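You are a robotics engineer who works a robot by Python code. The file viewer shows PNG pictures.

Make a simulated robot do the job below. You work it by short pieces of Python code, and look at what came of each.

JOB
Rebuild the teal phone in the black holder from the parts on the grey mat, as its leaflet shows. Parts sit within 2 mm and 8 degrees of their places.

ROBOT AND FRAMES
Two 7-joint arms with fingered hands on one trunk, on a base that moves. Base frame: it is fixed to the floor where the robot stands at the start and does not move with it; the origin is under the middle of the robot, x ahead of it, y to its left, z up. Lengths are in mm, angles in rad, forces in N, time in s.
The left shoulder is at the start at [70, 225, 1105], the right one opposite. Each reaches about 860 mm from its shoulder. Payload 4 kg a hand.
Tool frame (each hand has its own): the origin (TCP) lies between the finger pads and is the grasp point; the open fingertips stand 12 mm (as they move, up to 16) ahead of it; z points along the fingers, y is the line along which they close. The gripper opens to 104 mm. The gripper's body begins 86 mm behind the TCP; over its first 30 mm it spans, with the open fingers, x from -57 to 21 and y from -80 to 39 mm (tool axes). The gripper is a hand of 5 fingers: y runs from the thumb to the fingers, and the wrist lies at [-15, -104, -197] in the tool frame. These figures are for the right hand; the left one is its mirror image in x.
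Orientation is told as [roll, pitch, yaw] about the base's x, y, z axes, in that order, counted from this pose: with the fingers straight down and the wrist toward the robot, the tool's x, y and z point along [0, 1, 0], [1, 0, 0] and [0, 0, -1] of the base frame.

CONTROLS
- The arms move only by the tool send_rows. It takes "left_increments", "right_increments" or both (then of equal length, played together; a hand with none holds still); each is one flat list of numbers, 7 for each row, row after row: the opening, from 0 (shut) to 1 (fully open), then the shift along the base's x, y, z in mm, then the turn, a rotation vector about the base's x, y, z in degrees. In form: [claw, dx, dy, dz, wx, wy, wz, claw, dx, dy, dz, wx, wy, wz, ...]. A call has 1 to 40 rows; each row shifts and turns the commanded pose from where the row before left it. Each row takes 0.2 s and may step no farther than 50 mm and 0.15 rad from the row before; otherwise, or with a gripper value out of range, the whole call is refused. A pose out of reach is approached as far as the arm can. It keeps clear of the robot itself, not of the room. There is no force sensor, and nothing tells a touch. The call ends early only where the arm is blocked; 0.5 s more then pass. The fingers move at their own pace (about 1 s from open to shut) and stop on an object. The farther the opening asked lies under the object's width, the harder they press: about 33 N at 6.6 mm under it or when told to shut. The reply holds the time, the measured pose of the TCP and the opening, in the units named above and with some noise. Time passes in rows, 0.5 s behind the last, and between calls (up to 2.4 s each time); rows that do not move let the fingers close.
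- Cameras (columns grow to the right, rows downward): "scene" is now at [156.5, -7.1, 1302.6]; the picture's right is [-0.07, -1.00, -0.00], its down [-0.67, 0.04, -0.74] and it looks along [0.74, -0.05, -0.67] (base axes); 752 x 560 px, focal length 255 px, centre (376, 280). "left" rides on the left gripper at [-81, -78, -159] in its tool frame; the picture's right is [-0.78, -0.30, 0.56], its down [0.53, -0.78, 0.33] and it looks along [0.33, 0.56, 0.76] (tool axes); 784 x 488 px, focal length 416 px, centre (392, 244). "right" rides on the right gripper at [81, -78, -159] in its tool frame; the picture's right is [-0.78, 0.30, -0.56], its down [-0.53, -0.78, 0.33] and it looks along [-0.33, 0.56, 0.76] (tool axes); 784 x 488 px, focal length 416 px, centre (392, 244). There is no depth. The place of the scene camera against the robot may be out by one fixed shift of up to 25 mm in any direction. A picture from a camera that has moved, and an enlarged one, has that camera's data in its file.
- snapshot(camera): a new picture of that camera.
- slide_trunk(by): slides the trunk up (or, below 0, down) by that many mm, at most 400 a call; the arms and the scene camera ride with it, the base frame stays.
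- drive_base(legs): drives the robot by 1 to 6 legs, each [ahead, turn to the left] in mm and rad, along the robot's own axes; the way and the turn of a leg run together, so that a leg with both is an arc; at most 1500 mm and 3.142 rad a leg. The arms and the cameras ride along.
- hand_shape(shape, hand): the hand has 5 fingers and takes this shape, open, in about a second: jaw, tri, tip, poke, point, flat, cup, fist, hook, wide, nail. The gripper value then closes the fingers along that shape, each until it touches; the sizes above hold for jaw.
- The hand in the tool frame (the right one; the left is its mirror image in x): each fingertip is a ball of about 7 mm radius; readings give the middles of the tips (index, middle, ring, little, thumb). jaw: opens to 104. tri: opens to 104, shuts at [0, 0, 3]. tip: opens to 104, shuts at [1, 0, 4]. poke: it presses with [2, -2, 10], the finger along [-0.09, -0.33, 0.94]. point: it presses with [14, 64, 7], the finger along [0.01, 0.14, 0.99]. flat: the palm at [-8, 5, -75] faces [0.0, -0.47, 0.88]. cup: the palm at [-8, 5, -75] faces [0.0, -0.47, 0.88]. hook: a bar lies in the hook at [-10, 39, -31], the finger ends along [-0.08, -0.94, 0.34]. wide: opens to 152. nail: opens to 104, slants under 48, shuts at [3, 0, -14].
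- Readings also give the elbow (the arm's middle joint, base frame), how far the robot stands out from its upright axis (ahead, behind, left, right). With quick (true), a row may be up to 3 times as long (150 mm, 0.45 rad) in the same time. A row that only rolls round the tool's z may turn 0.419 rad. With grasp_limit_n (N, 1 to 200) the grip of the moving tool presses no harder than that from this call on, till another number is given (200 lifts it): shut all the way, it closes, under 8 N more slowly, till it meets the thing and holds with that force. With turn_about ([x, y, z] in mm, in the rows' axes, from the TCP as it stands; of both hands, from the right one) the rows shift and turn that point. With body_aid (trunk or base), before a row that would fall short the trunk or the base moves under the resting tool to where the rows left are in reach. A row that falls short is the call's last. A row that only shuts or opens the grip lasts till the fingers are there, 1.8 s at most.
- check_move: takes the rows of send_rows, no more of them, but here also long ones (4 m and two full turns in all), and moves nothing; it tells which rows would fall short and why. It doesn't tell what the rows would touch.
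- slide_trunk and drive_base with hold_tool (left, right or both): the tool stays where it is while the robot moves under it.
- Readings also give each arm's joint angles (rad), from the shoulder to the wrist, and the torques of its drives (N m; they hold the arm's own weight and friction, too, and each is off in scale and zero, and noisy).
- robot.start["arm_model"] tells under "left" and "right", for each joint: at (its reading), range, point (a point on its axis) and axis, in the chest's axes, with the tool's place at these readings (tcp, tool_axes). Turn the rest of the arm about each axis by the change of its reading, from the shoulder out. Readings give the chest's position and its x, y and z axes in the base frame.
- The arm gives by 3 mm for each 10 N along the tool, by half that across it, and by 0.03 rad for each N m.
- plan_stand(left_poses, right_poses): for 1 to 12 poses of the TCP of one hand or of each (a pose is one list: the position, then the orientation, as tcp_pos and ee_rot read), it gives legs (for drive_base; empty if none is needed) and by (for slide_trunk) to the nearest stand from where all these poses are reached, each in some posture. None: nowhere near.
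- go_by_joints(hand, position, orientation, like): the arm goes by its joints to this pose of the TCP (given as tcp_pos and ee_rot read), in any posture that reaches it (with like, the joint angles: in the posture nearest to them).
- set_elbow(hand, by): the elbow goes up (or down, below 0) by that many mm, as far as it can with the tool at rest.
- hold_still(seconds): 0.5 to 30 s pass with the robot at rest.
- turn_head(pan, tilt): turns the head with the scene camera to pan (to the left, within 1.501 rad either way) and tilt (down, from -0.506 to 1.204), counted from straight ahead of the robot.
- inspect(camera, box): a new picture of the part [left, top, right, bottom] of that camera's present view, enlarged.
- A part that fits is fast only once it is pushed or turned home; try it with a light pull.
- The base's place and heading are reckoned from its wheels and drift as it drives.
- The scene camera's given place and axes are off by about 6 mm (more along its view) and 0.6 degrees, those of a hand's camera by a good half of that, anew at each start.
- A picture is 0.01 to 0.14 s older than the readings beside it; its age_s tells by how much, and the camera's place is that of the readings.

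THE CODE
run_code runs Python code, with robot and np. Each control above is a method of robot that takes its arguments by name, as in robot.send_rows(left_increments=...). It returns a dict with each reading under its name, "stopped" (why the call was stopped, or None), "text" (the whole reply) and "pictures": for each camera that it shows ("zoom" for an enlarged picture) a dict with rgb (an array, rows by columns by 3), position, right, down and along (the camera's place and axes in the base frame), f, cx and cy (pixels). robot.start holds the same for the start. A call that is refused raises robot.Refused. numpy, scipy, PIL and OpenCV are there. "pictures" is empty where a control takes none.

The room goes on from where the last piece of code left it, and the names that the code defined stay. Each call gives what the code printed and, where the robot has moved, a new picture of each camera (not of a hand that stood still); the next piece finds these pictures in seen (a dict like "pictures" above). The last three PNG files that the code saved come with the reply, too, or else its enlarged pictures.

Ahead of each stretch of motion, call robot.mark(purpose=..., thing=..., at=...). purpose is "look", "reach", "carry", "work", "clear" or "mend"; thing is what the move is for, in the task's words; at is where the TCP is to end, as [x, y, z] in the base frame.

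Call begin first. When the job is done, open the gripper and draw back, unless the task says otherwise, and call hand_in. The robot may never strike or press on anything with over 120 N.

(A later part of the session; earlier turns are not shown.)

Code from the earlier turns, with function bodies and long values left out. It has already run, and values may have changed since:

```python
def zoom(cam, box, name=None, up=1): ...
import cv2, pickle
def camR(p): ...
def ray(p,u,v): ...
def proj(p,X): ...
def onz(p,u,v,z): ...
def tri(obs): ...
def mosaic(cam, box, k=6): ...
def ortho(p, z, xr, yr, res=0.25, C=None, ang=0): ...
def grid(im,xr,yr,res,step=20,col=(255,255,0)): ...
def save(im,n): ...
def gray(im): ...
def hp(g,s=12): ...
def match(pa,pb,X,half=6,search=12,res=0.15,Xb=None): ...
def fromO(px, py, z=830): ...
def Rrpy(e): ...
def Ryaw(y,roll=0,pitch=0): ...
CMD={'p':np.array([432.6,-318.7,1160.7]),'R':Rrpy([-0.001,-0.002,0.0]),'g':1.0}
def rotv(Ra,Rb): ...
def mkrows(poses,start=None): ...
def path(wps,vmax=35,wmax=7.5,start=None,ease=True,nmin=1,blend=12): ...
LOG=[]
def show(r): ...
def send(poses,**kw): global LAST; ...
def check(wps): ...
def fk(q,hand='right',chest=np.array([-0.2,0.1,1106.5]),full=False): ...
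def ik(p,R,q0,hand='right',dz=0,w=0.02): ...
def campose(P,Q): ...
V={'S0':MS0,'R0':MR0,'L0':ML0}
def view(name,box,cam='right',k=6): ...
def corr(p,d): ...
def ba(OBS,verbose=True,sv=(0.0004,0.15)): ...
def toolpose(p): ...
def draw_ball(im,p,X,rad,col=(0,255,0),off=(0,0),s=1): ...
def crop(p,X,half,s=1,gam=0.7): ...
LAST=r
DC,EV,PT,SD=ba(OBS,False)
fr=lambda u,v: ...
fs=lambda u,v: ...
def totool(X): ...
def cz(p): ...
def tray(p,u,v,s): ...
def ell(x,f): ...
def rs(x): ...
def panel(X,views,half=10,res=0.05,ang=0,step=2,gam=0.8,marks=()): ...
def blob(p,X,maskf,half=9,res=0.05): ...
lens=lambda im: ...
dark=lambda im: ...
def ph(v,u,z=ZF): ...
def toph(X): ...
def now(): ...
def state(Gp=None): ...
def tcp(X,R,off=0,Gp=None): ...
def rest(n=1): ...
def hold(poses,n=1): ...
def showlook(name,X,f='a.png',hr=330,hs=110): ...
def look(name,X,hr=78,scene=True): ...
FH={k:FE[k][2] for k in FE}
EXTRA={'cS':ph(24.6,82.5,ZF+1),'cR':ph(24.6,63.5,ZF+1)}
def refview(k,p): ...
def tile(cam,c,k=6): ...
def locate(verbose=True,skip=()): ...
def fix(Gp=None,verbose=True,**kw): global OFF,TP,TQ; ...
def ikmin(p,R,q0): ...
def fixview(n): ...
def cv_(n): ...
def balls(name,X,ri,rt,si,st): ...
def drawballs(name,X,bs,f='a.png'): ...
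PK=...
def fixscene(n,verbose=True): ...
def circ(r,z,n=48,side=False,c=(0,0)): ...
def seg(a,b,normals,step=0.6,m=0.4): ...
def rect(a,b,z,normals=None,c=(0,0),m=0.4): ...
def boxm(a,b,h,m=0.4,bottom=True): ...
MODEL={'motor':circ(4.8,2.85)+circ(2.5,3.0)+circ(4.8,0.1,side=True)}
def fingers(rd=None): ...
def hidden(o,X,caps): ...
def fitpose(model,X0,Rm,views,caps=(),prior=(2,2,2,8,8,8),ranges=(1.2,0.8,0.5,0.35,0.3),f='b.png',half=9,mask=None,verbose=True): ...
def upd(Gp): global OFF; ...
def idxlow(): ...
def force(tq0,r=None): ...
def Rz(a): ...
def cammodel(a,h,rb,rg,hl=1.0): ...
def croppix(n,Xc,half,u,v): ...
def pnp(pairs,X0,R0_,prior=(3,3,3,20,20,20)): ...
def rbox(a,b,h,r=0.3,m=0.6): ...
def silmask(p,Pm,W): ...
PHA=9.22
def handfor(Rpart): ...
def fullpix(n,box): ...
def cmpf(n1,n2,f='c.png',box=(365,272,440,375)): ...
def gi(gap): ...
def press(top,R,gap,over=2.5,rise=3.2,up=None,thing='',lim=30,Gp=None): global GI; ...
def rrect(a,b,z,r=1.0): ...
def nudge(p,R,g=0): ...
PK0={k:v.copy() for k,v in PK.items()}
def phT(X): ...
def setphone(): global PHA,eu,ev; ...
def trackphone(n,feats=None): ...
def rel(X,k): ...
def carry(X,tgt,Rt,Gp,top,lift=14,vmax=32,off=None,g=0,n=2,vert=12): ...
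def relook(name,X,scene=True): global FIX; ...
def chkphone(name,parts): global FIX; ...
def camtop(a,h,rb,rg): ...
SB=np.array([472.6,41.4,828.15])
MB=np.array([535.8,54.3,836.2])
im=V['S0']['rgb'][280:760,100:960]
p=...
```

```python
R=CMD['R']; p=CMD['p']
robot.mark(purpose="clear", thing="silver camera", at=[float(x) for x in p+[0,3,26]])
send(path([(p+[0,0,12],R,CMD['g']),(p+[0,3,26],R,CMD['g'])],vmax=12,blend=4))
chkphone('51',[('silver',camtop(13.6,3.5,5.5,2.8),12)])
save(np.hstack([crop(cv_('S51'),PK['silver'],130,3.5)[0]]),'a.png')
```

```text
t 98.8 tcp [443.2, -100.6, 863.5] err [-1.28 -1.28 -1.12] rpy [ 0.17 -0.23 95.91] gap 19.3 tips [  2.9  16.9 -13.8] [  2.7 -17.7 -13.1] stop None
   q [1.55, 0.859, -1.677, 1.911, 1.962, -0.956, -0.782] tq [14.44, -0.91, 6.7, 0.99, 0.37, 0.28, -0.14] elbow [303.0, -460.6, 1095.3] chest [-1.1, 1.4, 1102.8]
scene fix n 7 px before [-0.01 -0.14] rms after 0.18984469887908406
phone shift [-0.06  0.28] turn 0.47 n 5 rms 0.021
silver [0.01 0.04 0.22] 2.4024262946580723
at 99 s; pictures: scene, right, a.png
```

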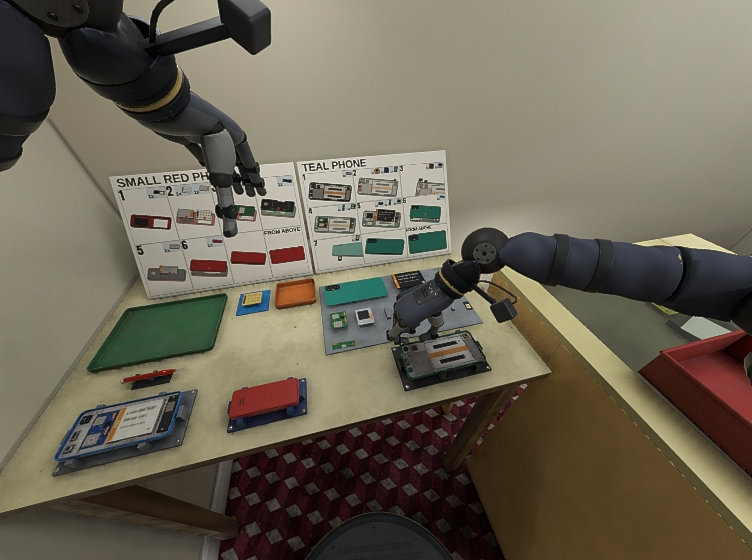

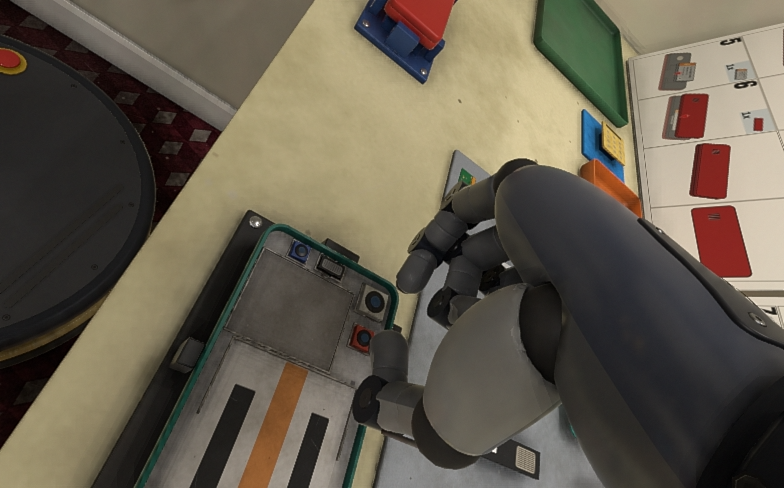

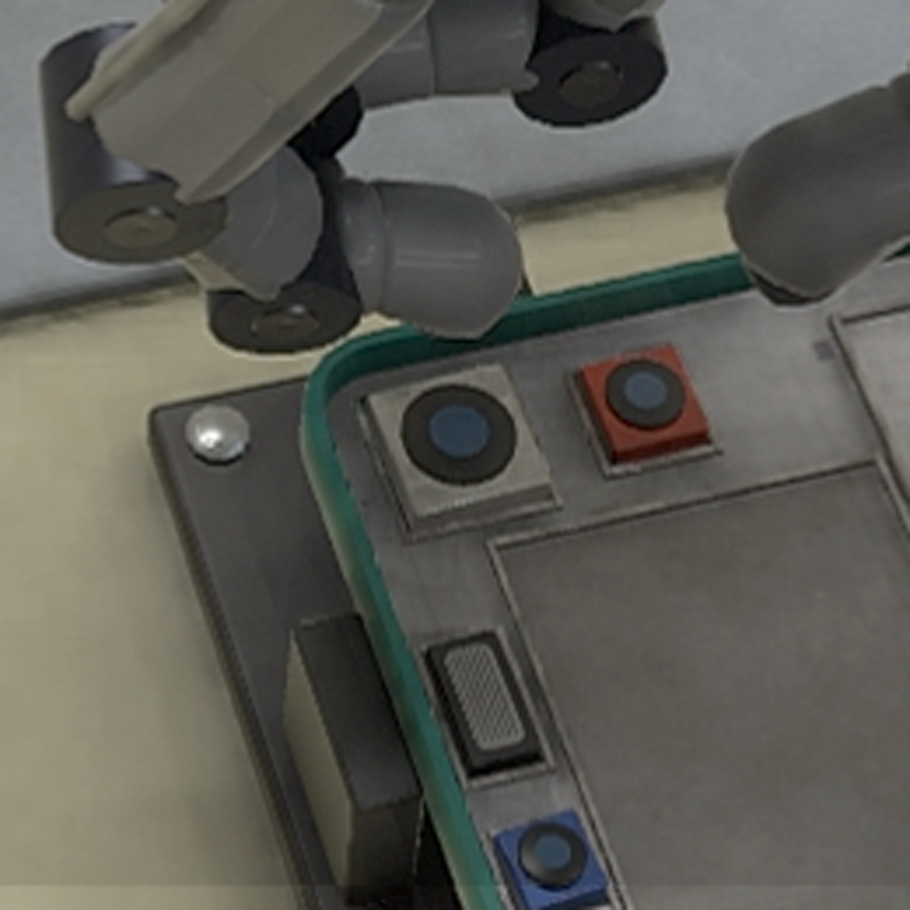

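```python
X=fix(); view('R51',[130,195,420,488]); fixview('R51')
for k,m,h in [('silver',camtop(13.6,3.5,5.5,2.8),12)]:
    Xm,Rm=fitpose(m,PK[k],Rz(PHA),['S51','R51'],fingers(),prior=(1,1,2,4,4,8),half=h,f='b.png'); print(rel(Xm,k))
save(cv_('R51')['rgb'],'a.png')
print({k:np.round(toph(v),1) for k,v in PK0.items()})
print(check([(tcp([474,41.7,835],Ryaw(6.5)),Ryaw(6.5),0.15)]))
```

```text
locate n 2 rot mrad [ 0.05  0.06 -0.28] shift [-0.23  0.93  0.1 ] sd [0.17 0.12 0.49] rms 0.01 []
grip point [ 440.27 -101.29  872.46] off [-0.52  0.23 -1.16] rpy [ 0.16 -0.21 95.94]
fit [439.53 -86.33 845.24] rpy [ 1.02 -2.47 11.55] moved [ 0.22  0.09 -0.1   1.45 -2.24  1.88] sd [0.05 0.05 0.07 0.53 0.45 0.38] n [144, 144]
[ 0.23  0.05 -0.1 ]
{'motor': array([ 25.3, -51.4,   0. ]), 'silver': array([24.5, 82.5,  0. ]), 'red': array([24.5, 63.5,  0. ]), 'ear': array([-1.8, 89. ,  0. ]), 'blue': array([-18.7,  88.6,   0. ]), 'mb': array([-10. ,  63.1,   0. ]), 'bat': array([-0.2,  0.2,  0. ]), 'sub': array([ -8.2, -51.8,   0. ])}
every row is in reach
right fingertips at the last pose, as now bent (base frame): [[493.0, 42.0, 840.0], [473.0, 28.0, 873.0], [472.0, 11.0, 881.0], [472.0, 0.0, 888.0], [458.0, 38.0, 840.0]]
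at 99 s; pictures: scene, b.png, a.png
```

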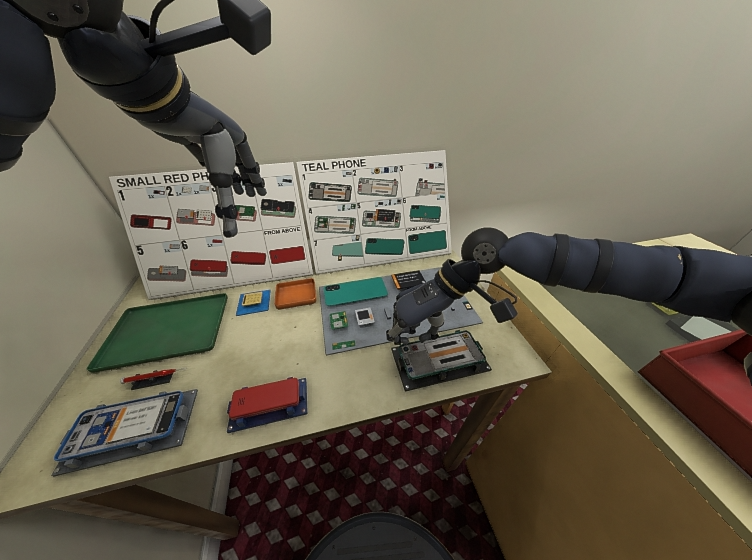

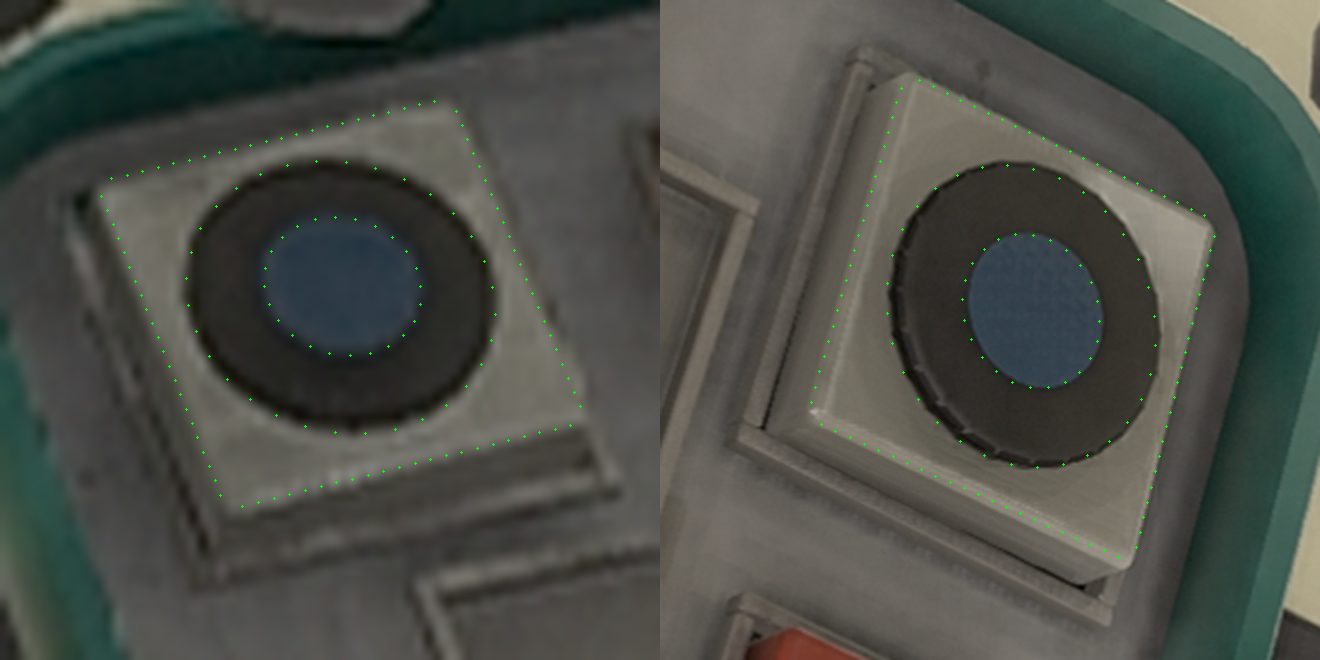

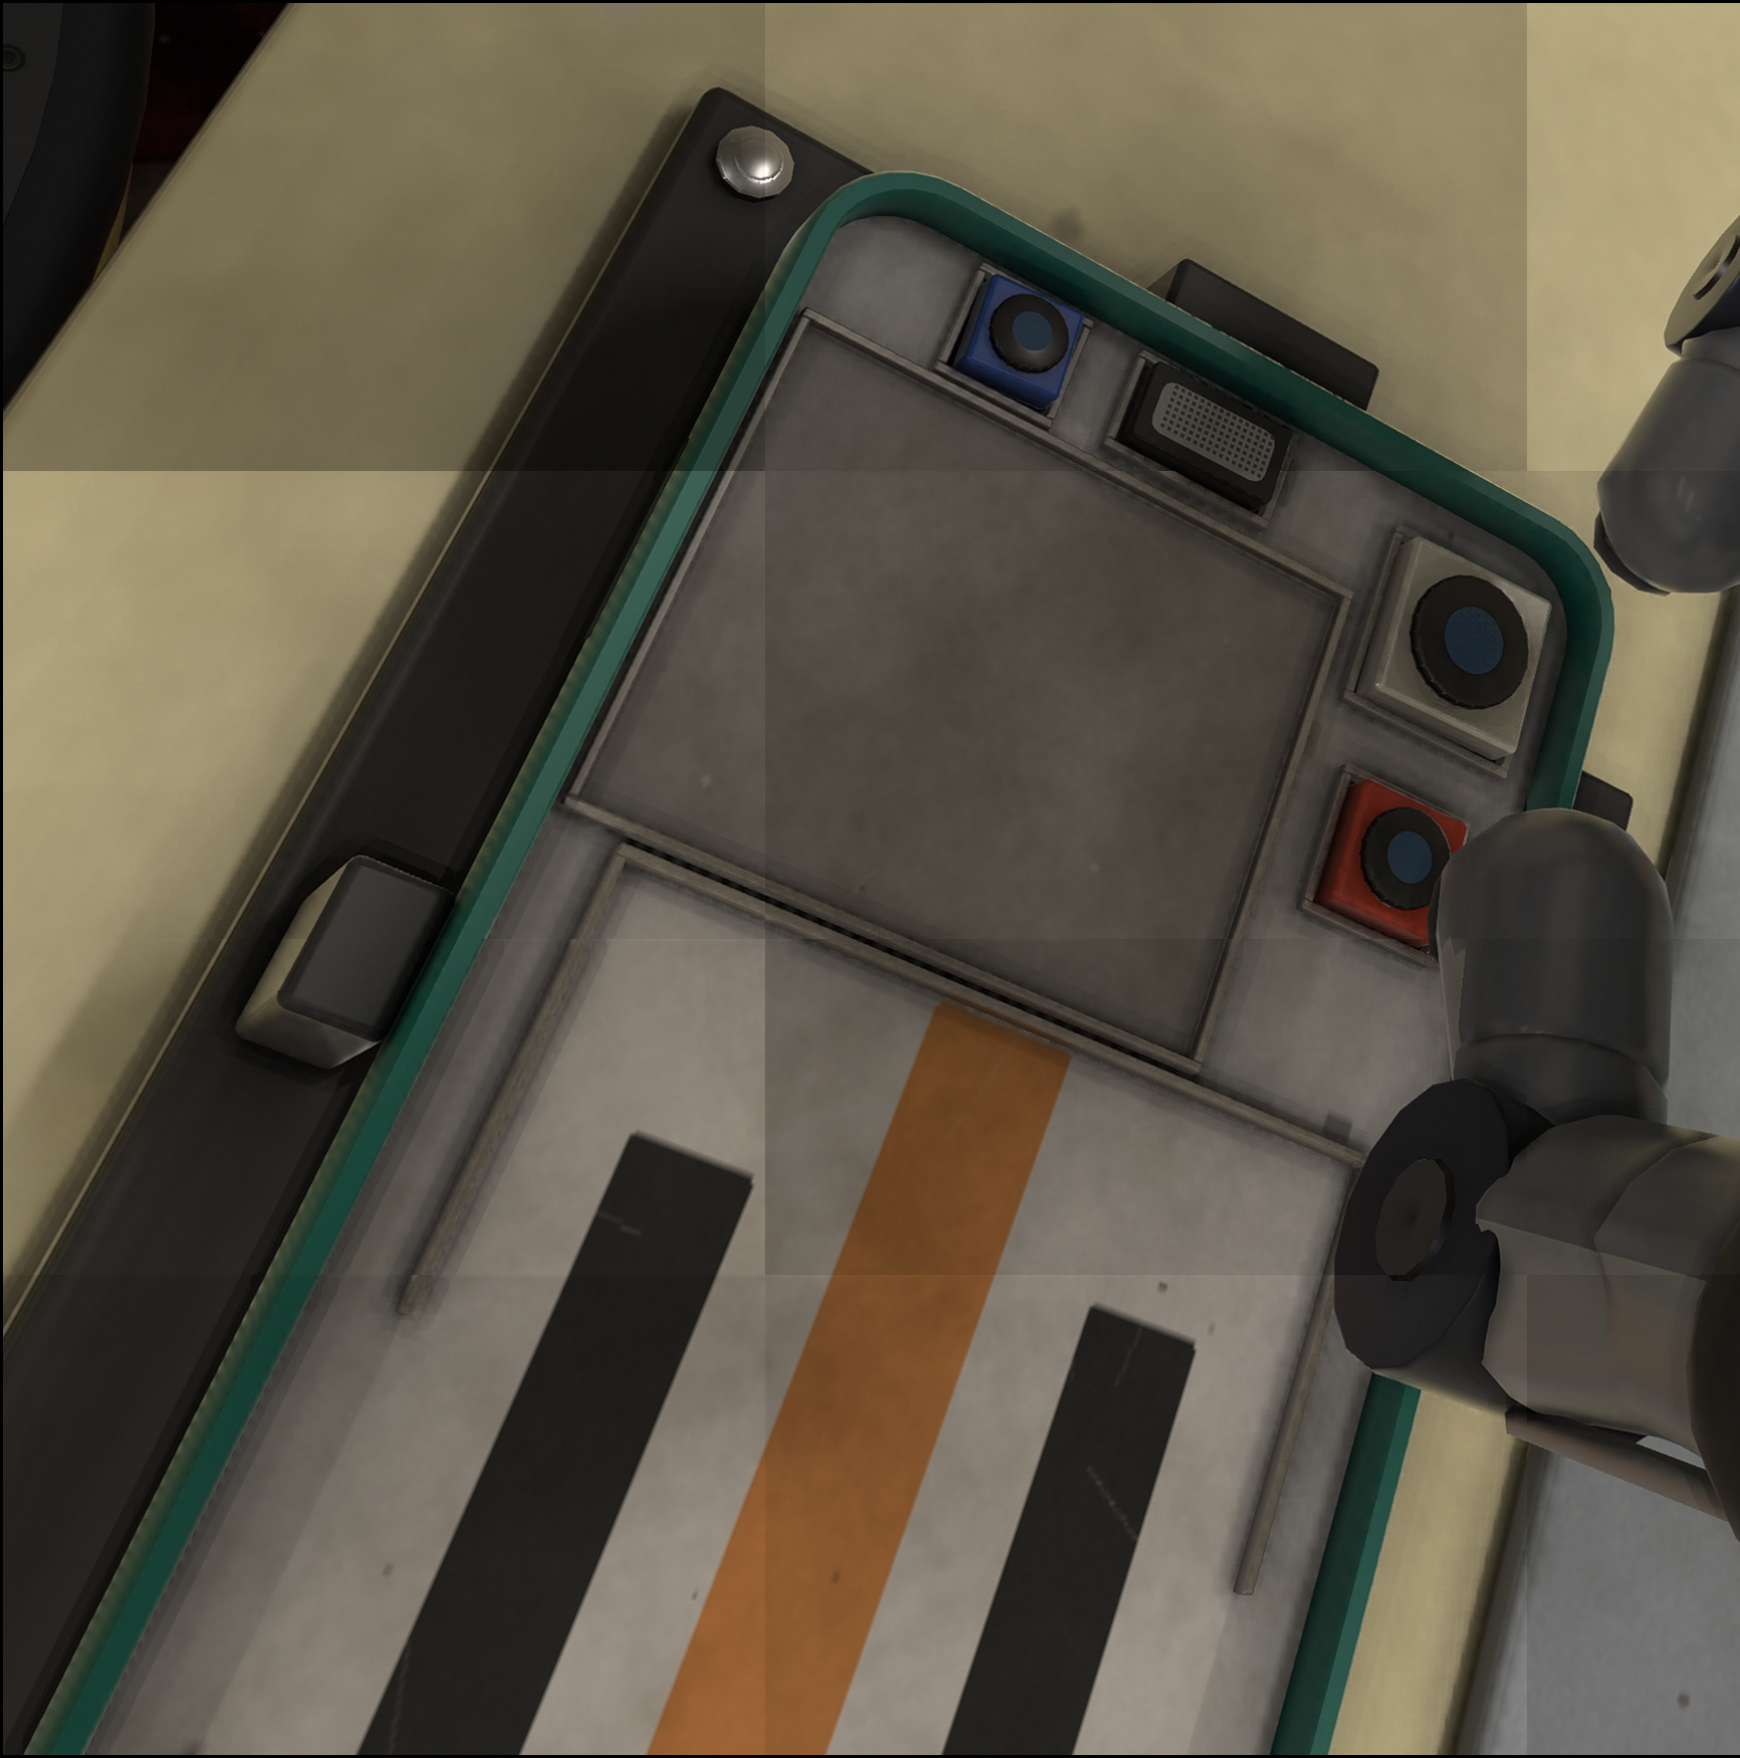

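```python
for c,r in LOG:
    ft=np.array(r['right_fingertips']); print(r['time_s'],'g',round(c['g']*104,1),'gap',r['right_finger_gap'],ft[0],ft[4],'z',r['right_tcp_pos'][2],'yaw',round(np.degrees(r['right_ee_rot'][2])))
save(np.hstack([panel(np.array([537.3,54.3,835.9]),[n],half=(28,24),res=0.08,ang=9.2,step=2,marks=[(23.4,18.9)]) for n in ['S0','L0','R1']]),'a.png')
```

```text
9.1 g 20.0 gap 22.6 [  2.8  13.7 -15.5] [  2.2 -18.1 -16. ] z 923.8 yaw 100
11.6 g 20.0 gap 19.5 [  2.8  17.6 -13.1] [  2.  -18.1 -15.2] z 837.5 yaw 100
12.5 g 20.0 gap 19.5 [  2.8  17.6 -13.1] [  2.  -18.1 -15.2] z 825.9 yaw 100
13.7 g 14.0 gap 14.2 [  2.2  15.3 -12.7] [  2.3 -15.7 -14.4] z 827.2 yaw 100
15.2 g 0.0 gap 4.2 [  4.2   8.3 -12.5] [  3.5 -12.1 -16.7] z 827.1 yaw 100
17.5 g 0.0 gap 4.1 [  4.2   8.3 -12.5] [  3.5 -12.1 -16.7] z 847.7 yaw 100
18.3 g 0.0 gap 4.1 [  4.2   8.3 -12.5] [  3.5 -12.1 -16.7] z 841.7 yaw 100
18.8 g 0.0 gap 4.1 [  4.2   8.3 -12.5] [  3.5 -12.1 -16.7] z 841.3 yaw 100
19.7 g 0.0 gap 4.1 [  3.6   6.9 -13.5] [  3.3 -13.5 -15.3] z 841.3 yaw 100
20.3 g 0.0 gap 3.4 [  4.5   7.9 -12.8] [  3.5 -11.2 -14.8] z 842.0 yaw 100
22.0 g 11.0 gap 11.4 [  3.2  13.2 -13.7] [  2.1 -14.6 -15.2] z 842.0 yaw 100
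24.0 g 11.0 gap 11.7 [  3.2  13.2 -13.7] [  2.1 -14.6 -15.2] z 840.3 yaw 100
24.8 g 11.0 gap 11.6 [  2.9  11.2 -13.7] [  2.1 -14.6 -15.2] z 839.3 yaw 100
25.8 g 14.0 gap 13.0 [  2.4  13.9 -13.7] [  1.8 -15.1 -14.6] z 868.5 yaw 100
29.7 g 13.0 gap 13.1 [  2.4  13.9 -13.7] [  1.8 -15.1 -14.6] z 836.4 yaw 9
30.6 g 13.0 gap 13.1 [  2.4  13.9 -13.7] [  1.8 -15.1 -14.6] z 826.9 yaw 9
32.2 g 0.0 gap 3.0 [  4.1   7.6 -12.7] [  2.8 -10.2 -15.2] z 827.3 yaw 9
35.7 g 0.0 gap 0.1 [  3.9   5.3 -14. ] [  2.2  -9.1 -15.9] z 848.2 yaw 3
39.6 g 15.0 gap 15.1 [  2.8  14.3 -13.7] [  2.3 -15.1 -14.7] z 833.8 yaw 92
40.7 g 15.0 gap 15.1 [  2.8  14.3 -13.7] [  2.3 -15.1 -14.7] z 817.4 yaw 92
42.5 g 0.0 gap 4.7 [  3.9   7.4 -13.3] [  1.6 -12.2 -14.8] z 818.7 yaw 92
43.6 g 0.0 gap 3.6 [  3.5   7.5 -13.9] [  2.2 -11.5 -14.9] z 833.7 yaw 92
47.5 g 0.0 gap 3.3 [  3.5   7.5 -13.9] [  2.2 -11.5 -14.9] z 848.1 yaw 9
48.8 g 0.0 gap 3.3 [  3.5   7.5 -13.9] [  2.2 -11.5 -14.9] z 839.6 yaw 9
50.3 g 10.0 gap 9.8 [  4.   10.9 -13.6] [  2.6 -13.4 -14.3] z 839.5 yaw 9
52.3 g 17.0 gap 16.9 [  2.9  14.9 -14. ] [  2.4 -16.6 -14.4] z 839.0 yaw 9
56.8 g 20.0 gap 19.8 [  1.6  16.3 -12.9] [  1.5 -18.2 -15.3] z 833.6 yaw 98
57.9 g 20.0 gap 19.9 [  2.4  16.5 -14.1] [  1.5 -18.2 -15.3] z 818.2 yaw 98
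59.4 g 0.0 gap 7.2 [  3.   10.3 -12.9] [  2.5 -13.2 -15. ] z 818.5 yaw 98
60.5 g 0.0 gap 7.2 [  3.   10.3 -12.9] [  2.5 -13.2 -15. ] z 836.4 yaw 98
64.6 g 0.0 gap 8.0 [  4.1   9.9 -14. ] [  2.5 -13.2 -15. ] z 848.3 yaw -172
66.1 g 0.0 gap 7.4 [  3.9  10.4 -13.3] [  1.6 -14.5 -14.8] z 841.0 yaw -171
66.6 g 0 gap 7.4 [  3.9  10.4 -13.3] [  1.6 -14.5 -14.8] z 841.0 yaw -171
67.3 g 0 gap 7.3 [  3.9  10.4 -13.3] [  1.6 -14.5 -14.8] z 842.0 yaw -171
68.6 g 14.0 gap 14.3 [  2.7  14.  -13.1] [  1.8 -15.1 -14.4] z 842.0 yaw -171
70.1 g 9.0 gap 8.6 [  3.6   9.7 -14.7] [  2.9 -13.3 -15.1] z 837.4 yaw -171
74.5 g 16.0 gap 16.1 [  2.9  16.3 -12.9] [  2.4 -16.  -14.9] z 834.5 yaw 99
75.4 g 16.0 gap 16.1 [  2.9  16.3 -12.9] [  2.4 -16.  -14.9] z 826.0 yaw 99
76.9 g 0.0 gap 5.6 [  3.3   8.4 -13.8] [  3.  -13.1 -15.3] z 826.3 yaw 99
79.8 g 0.0 gap 5.4 [  3.3   8.4 -13.8] [  2.6 -12.7 -14.9] z 845.7 yaw 100
81.0 g 0.0 gap 5.1 [  4.1   8.4 -13.5] [  2.6 -12.7 -14.9] z 838.2 yaw 95
82.3 g 13.0 gap 14.4 [  3.   14.6 -13.5] [  2.2 -14.1 -15.3] z 838.5 yaw 95
84.0 g 13.0 gap 13.9 [  3.3  13.  -15. ] [  3.1 -14.1 -14.3] z 841.0 yaw 99
86.4 g 18.0 gap 18.5 [  2.8  16.8 -13.8] [  1.6 -17.3 -15.1] z 831.8 yaw 140
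87.6 g 18.0 gap 18.6 [  2.8  16.8 -13.8] [  1.6 -17.3 -15.1] z 819.0 yaw 141
88.9 g 0.0 gap 10.1 [  4.3  11.6 -13.9] [  2.8 -13.2 -15. ] z 819.2 yaw 141
92.0 g 0.0 gap 9.7 [  4.3  11.6 -13.9] [  2.8 -13.2 -15. ] z 849.0 yaw 95
93.4 g 0.0 gap 10.0 [  3.1  11.2 -14.2] [  2.8 -13.2 -15. ] z 843.2 yaw 96
94.1 g 0.0 gap 10.0 [  3.1  11.2 -14.2] [  2.8 -13.2 -15. ] z 842.9 yaw 96
94.8 g 0.0 gap 10.0 [  3.1  11.2 -14.2] [  2.8 -13.2 -15. ] z 841.8 yaw 96
95.9 g 17.0 gap 16.8 [  2.8  16.7 -13. ] [  3.2 -16.  -14.8] z 841.9 yaw 96
97.7 g 19.0 gap 19.1 [  2.9  16.9 -13.8] [  2.7 -17.7 -13.1] z 840.1 yaw 96
98.8 g 19.0 gap 19.3 [  2.9  16.9 -13.8] [  2.7 -17.7 -13.1] z 863.5 yaw 96
at 99 s; pictures: a.png
```

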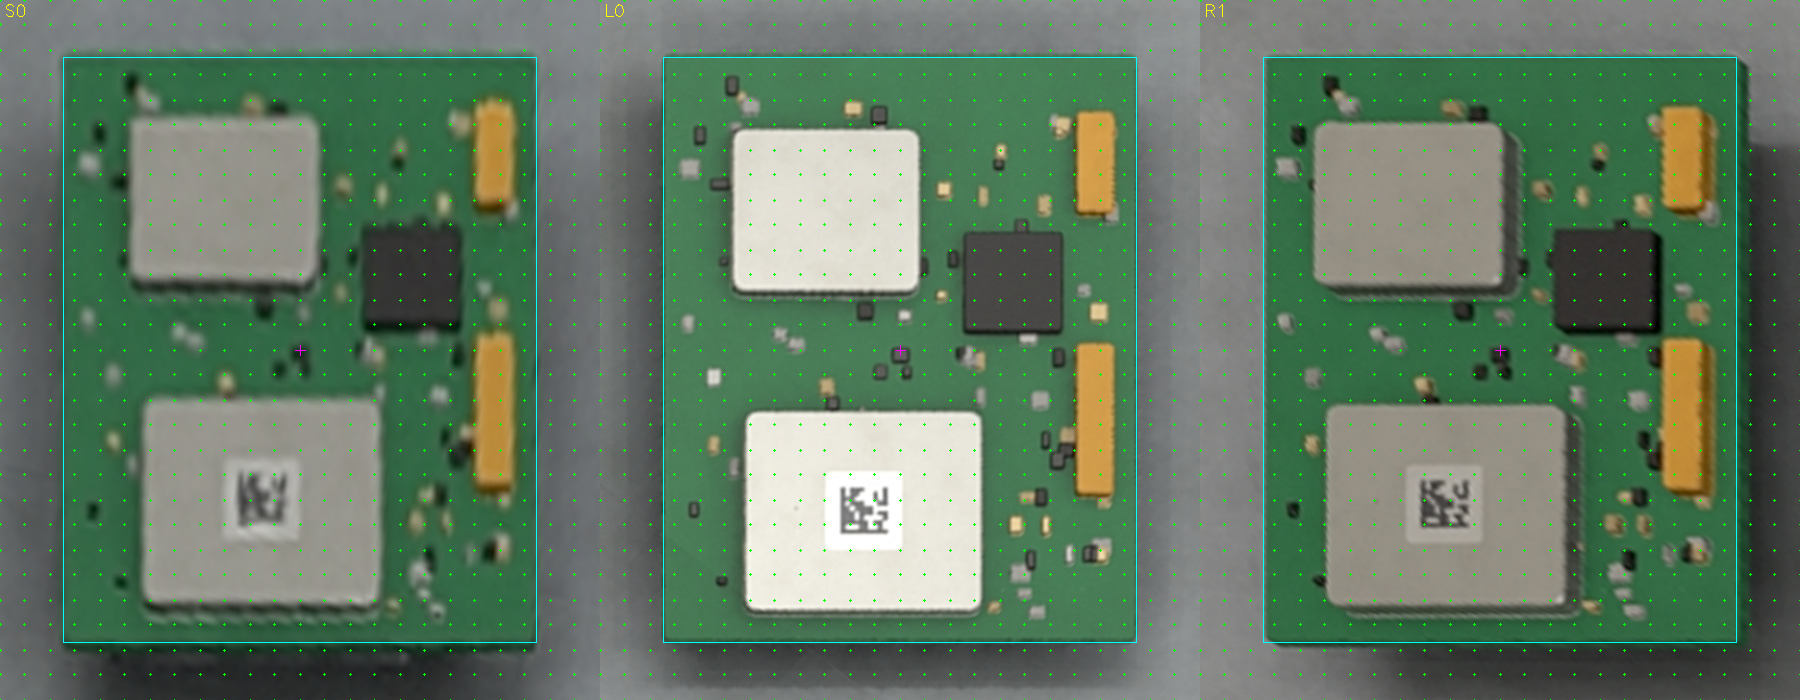

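```python
ft=np.array(LAST['right_fingertips']); bi=TP+TQ@(ft[0]+[0.8,-0.3,-2.0]); bt=TP+TQ@(ft[4]+[0.8,-0.3,-2.0]); print(bi,bt)
pl=robot.snapshot(camera='left')['pictures']['left']; print(proj(corr(pl,DC['left']),np.array([bi,bt])))
view('R51b',[370,235,470,380]); fixview('R51b')
a=crop(cv_('R51b'),bi,130,3.2,0.5)[0]; b=crop(cv_('R51b'),bt,130,3.2,0.5)[0]; 
h=max(a.shape[0],b.shape[0]); pad=lambda im:np.pad(im,((0,h-im.shape[0]),(0,0),(0,0)))
save(np.hstack([pad(a),pad(b)]),'a.png')
save(crop(cv_('S51'),(bi+bt)/2,110,5,0.5)[0],'b.png')
save(pl['rgb'],'c.png')
```

```text
[438.58 -82.99 879.33] [ 442.36 -117.38  878.5 ]
[[868.69 295.87]
 [921.05 267.02]]
at 99 s; pictures: a.png, b.png, c.png
```

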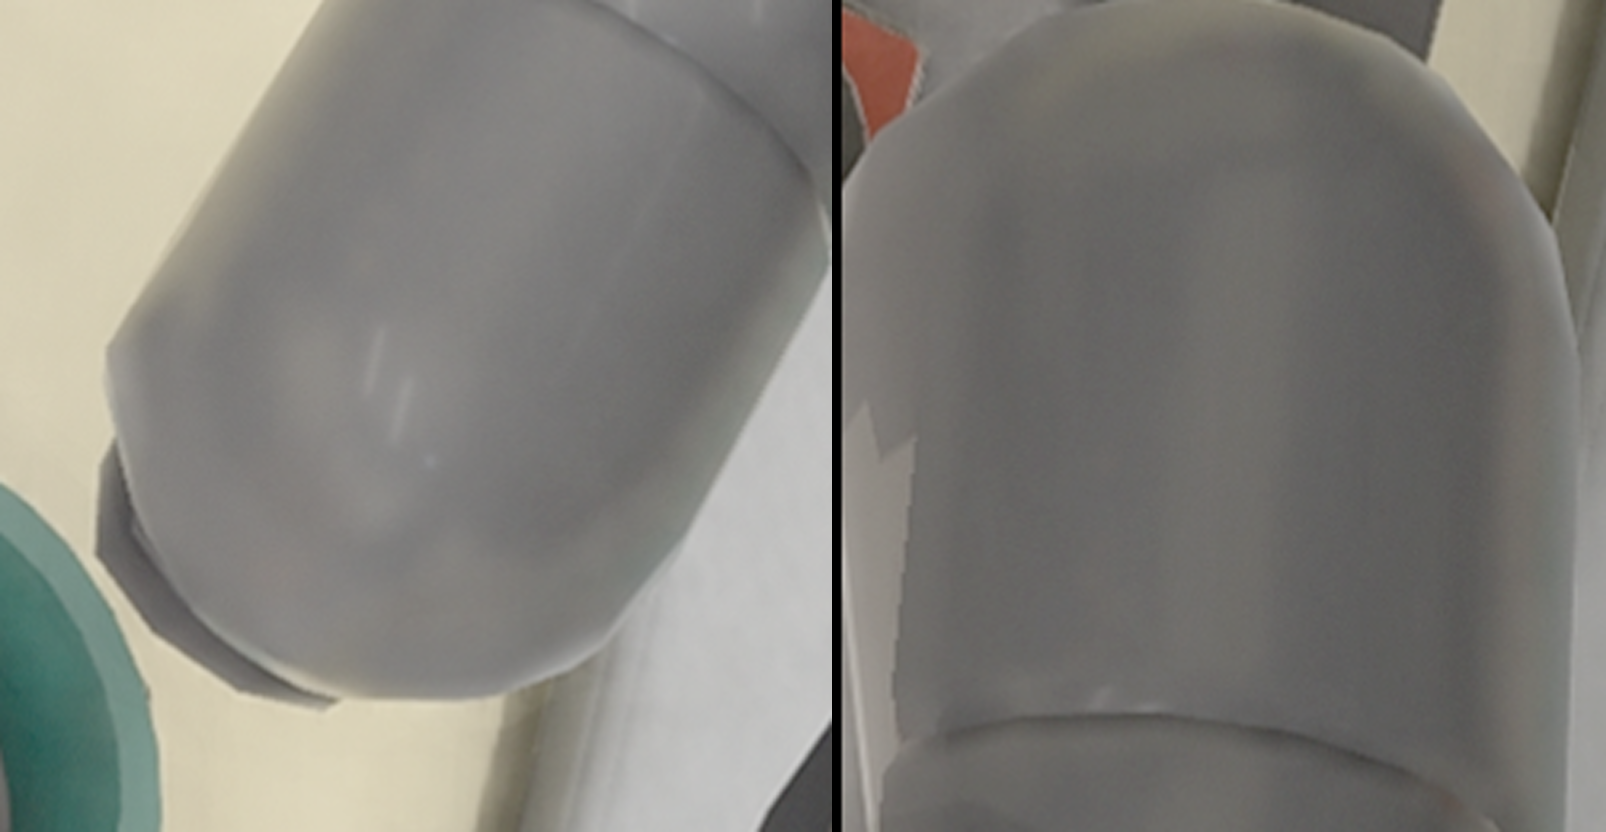

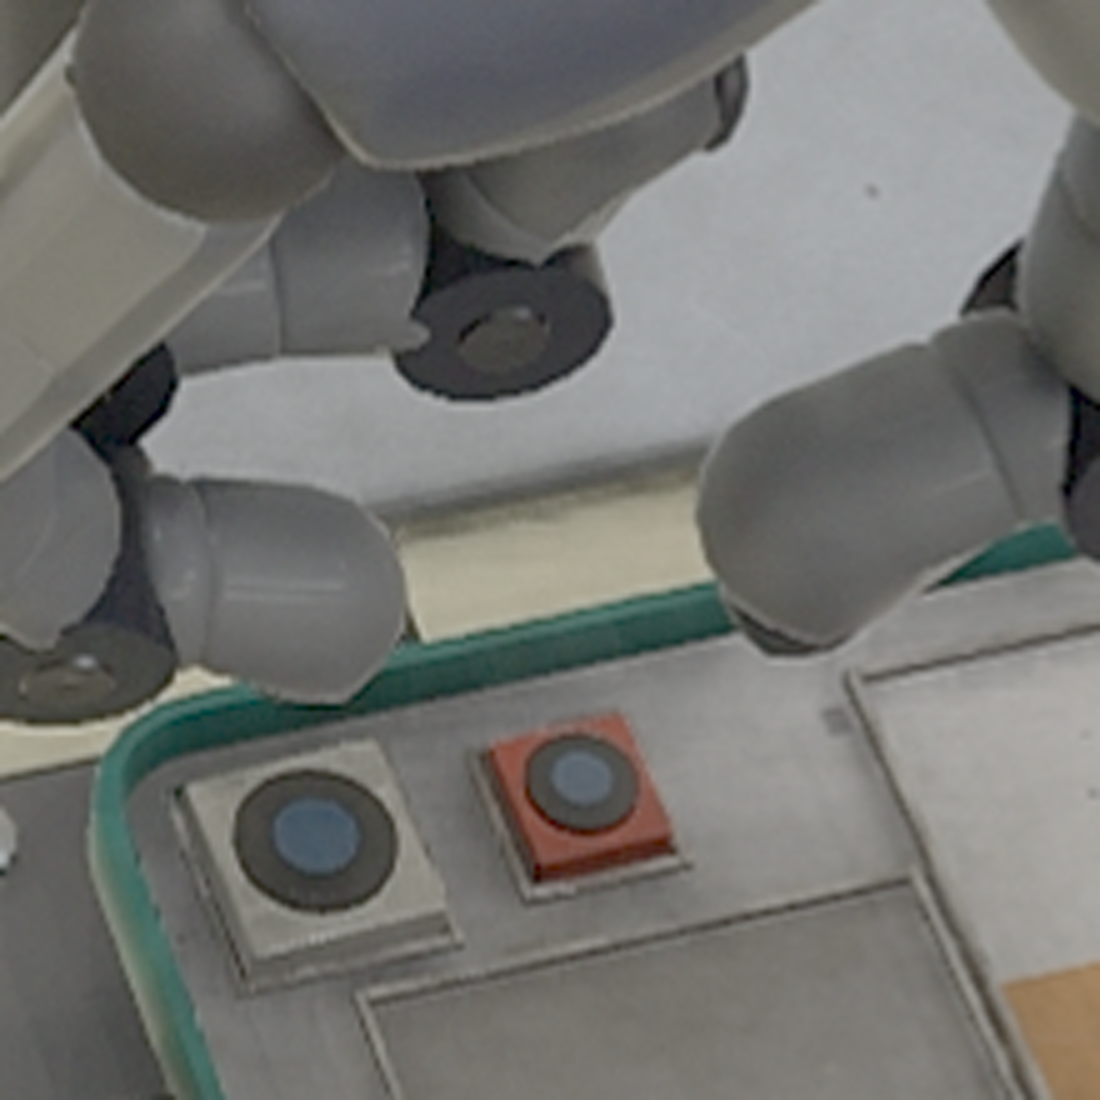

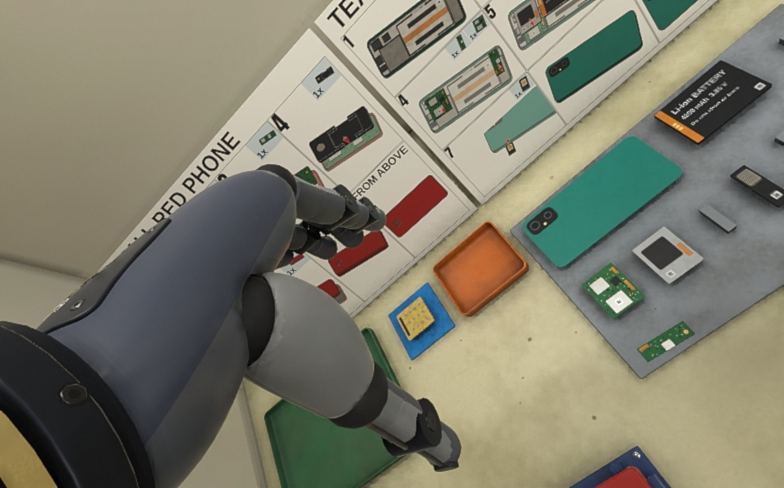

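```python
MB=np.array([537.3,54.3,835.0]); GB=np.array([3.9,-1.2,-10.0]); Rm_=Ryaw(99.2); off99=np.array([0.2,0.5,-0.6])
g=41/104
robot.mark(purpose="reach", thing="main board", at=[float(x) for x in tcp(MB,Rm_,off99,GB)])
wps=[(tcp(np.r_[MB[:2]-[25,40],872],Rm_,off99,GB),Rm_,g),(tcp(MB+[0,0,24],Rm_,off99,GB),Rm_,g),(tcp(MB+[0,0,9],Rm_,off99,GB),Rm_,g)]
print(check(wps))
send(hold(path(wps,vmax=34),2))
X=fix(GB); print(X-MB)
view('R52',[300,230,480,420]); fixview('R52'); view('S52',[300,280,422,370],'scene'); fixscene('S52')
showlook('52',MB,hr=450,hs=130)
```

```text
every row is in reach
right fingertips at the last pose, as now bent (base frame): [[535.0, 71.0, 848.0], [550.0, 52.0, 881.0], [567.0, 51.0, 889.0], [578.0, 52.0, 896.0], [541.0, 36.0, 848.0]]
t 100.9 tcp [541.2, 54.2, 833.5] err [ 0.44 -1.41 -1.1 ] rpy [ 0.    0.06 98.89] gap 41.0 tips [  2.3  27.7 -13.9] [  1.8 -27.8 -15.6] stop None
   q [1.454, 0.278, -1.627, 1.276, 1.981, -0.998, -0.894] tq [18.8, -0.21, 6.54, 1.68, 0.3, 0.41, -0.11] elbow [388.7, -293.8, 1070.7] chest [0.4, 0.2, 1106.8]
locate n 6 rot mrad [-0.27  0.69  1.04] shift [-0.53 -0.38 -0.17] sd [0.04 0.06 0.12] rms 0.02 []
grip point [537.45  53.35 843.37] off [ 0.35 -0.45 -1.23] rpy [ 0.09 -0.07 98.95]
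[ 0.15 -0.95  8.37]
scene fix n 7 px before [-0.16 -0.18] rms after 0.11564373626250411
at 101 s; pictures: scene, right, a.png
```

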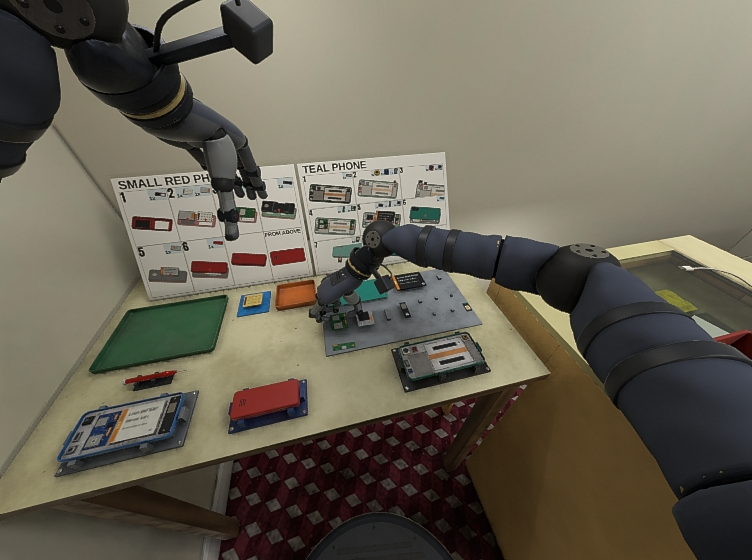

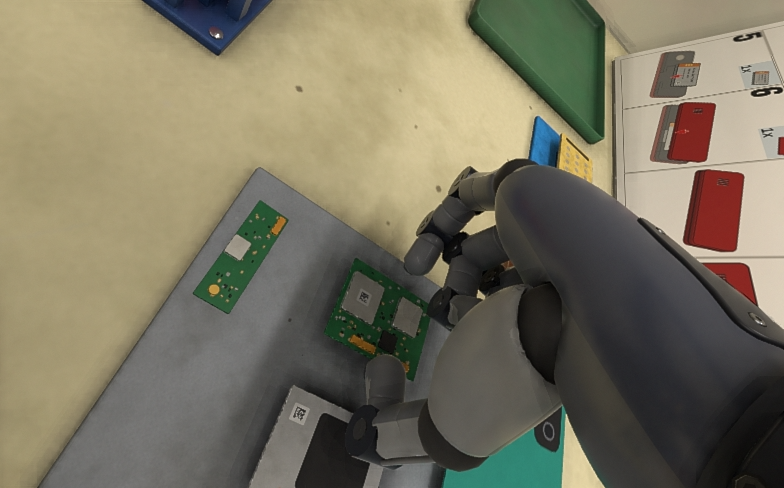

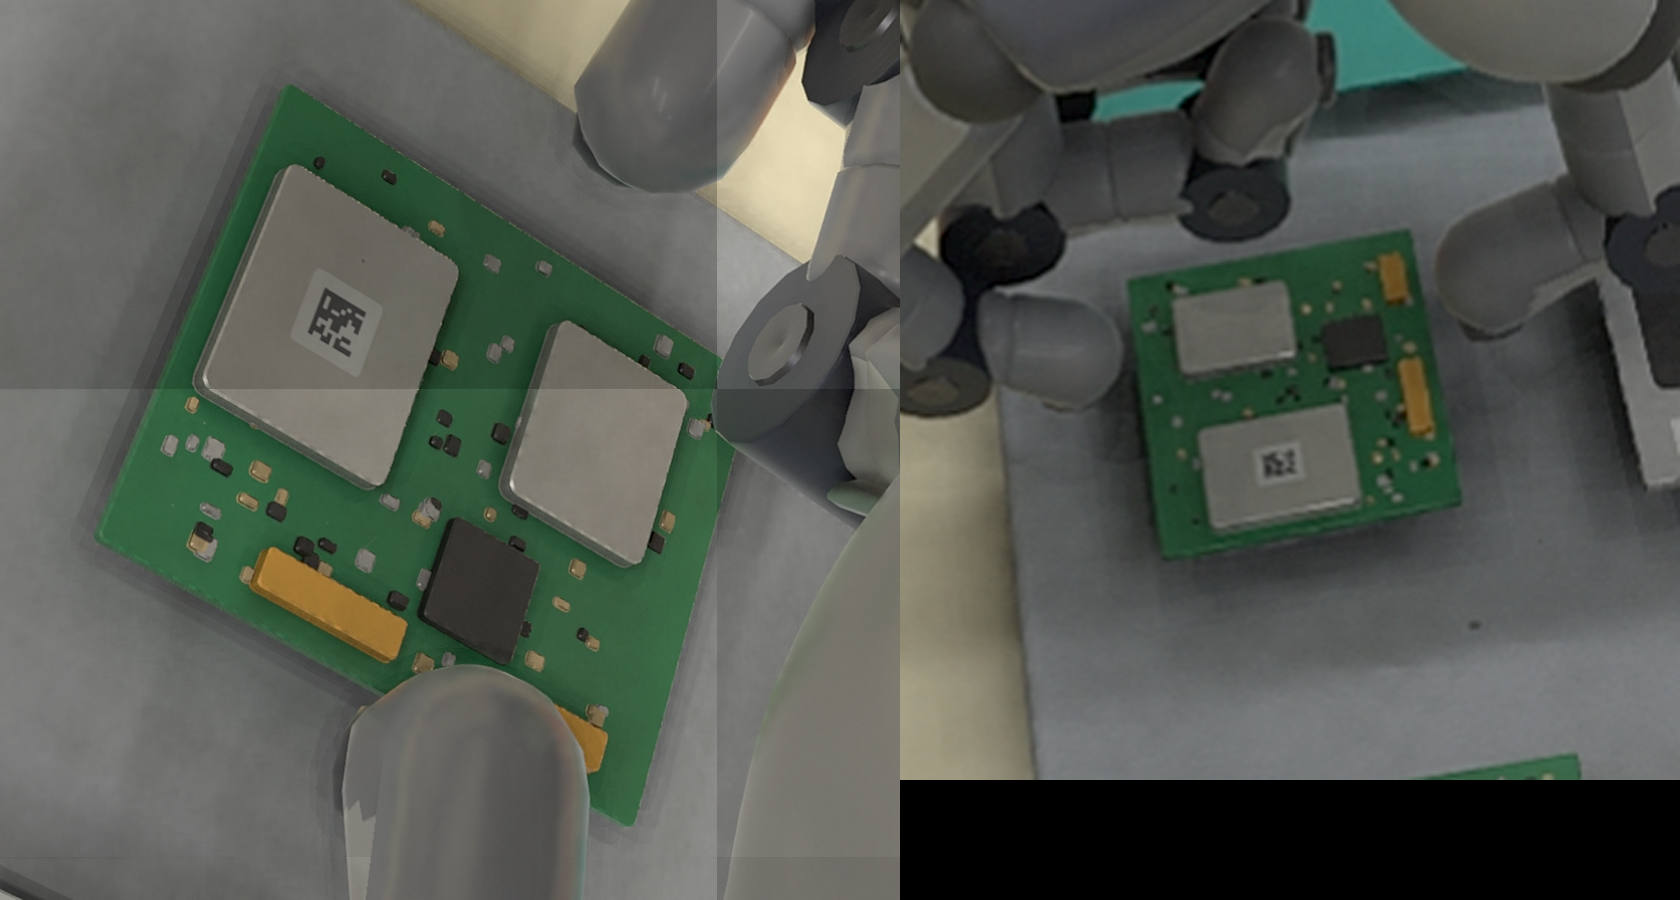

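```python
save(np.hstack([panel(np.array([537.3,54.3,837.6]),[n],half=(26,21),res=0.07,ang=9.2,step=2) for n in ['S52','L0','R52']]),'a.png')
pl=robot.snapshot(camera='left')['pictures']['left']; c=proj(corr(pl,DC['left']),MB)[0]; print(c)
view('L52',[int(c[0]-63),int(c[1]-78),int(c[0]+64),int(c[1]+76)],'left')
save(crop(cv_('L52'),MB,450,1.0,0.6)[0],'b.png')
```

```text
[612.09 290.25]
at 101 s; pictures: a.png, b.png
```

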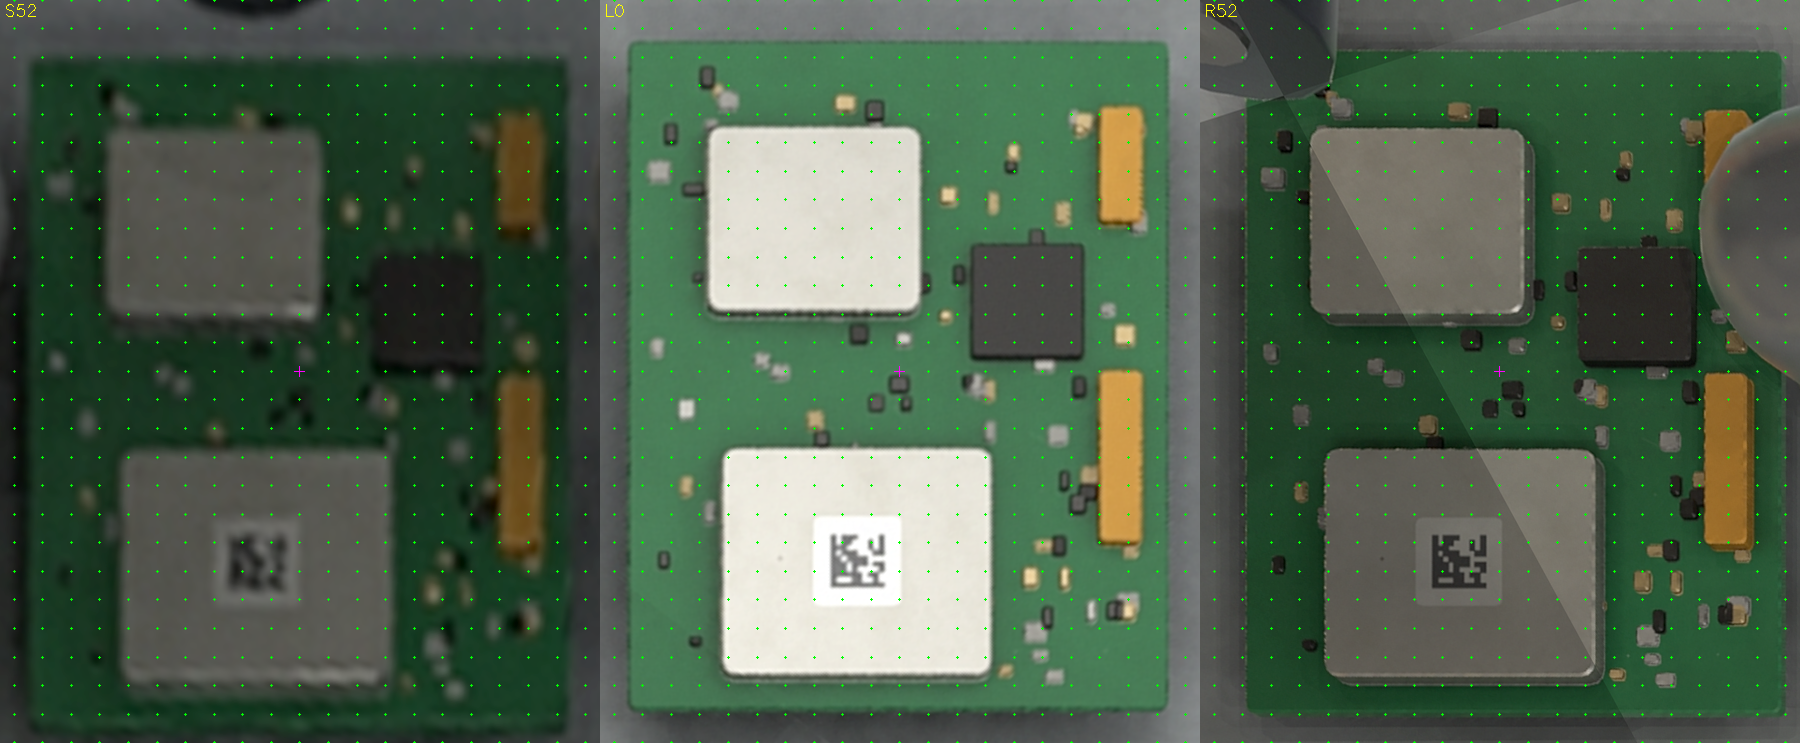

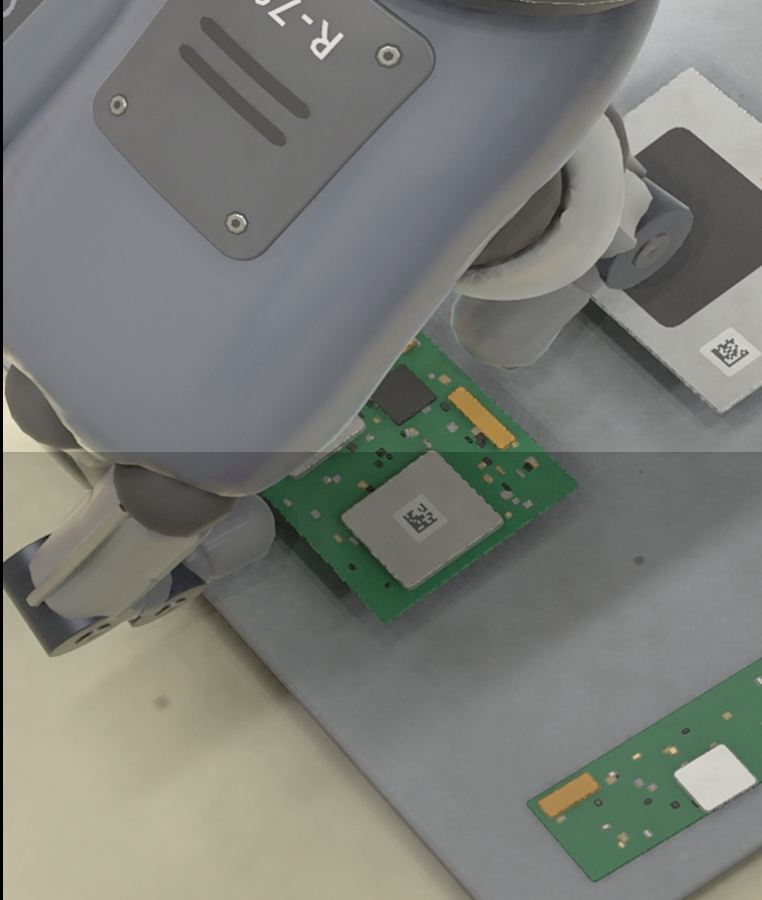

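```python
MODEL['mb']=rect(23.4,18.9,0.9)+rect(6.45,7.4,2.4,c=(10.7,6.0),m=1.2)+rect(7.95,9.4,2.4,c=(-13.4,3.0),m=1.2)+rect(3.1,3.1,2.4,c=(-13.3,3.0),m=0.6)
Xm,Rm=fitpose(MODEL['mb'],MB,Rz(9.2),['R52','S52','L0'],fingers(),prior=(1,1,1,3,3,3),half=32,f='b.png')
Xk=TP+TQ@np.array([1.5,-51,-24.])
ims=[];offs=[]
for n,h,s in[('R52',300,1),('S52',100,3),('L52',150,2)]:
    if n=='R52': view('R52k',[320,340,447,488]); fixview('R52k'); n='R52k'
    im,o=crop(cv_(n),Xk,h,s,0.6); ims.append(np.pad(im,((0,600-im.shape[0]),(0,600-im.shape[1]),(0,0)))); offs.append((n,o,s))
save(np.hstack(ims),'a.png'); print(offs)
```

```text
fit [537.48  54.32 834.75] rpy [ 0.17 -0.18  9.18] moved [ 0.18  0.02 -0.25  0.2  -0.15 -0.01] sd [0.02 0.01 0.04 0.12 0.07 0.05] n [380, 404, 404]
[('R52k', array([ 54, 307]), 1), ('S52', array([258,  82]), 3), ('L52', array([465,  78]), 2)]
at 101 s; pictures: b.png, a.png
```

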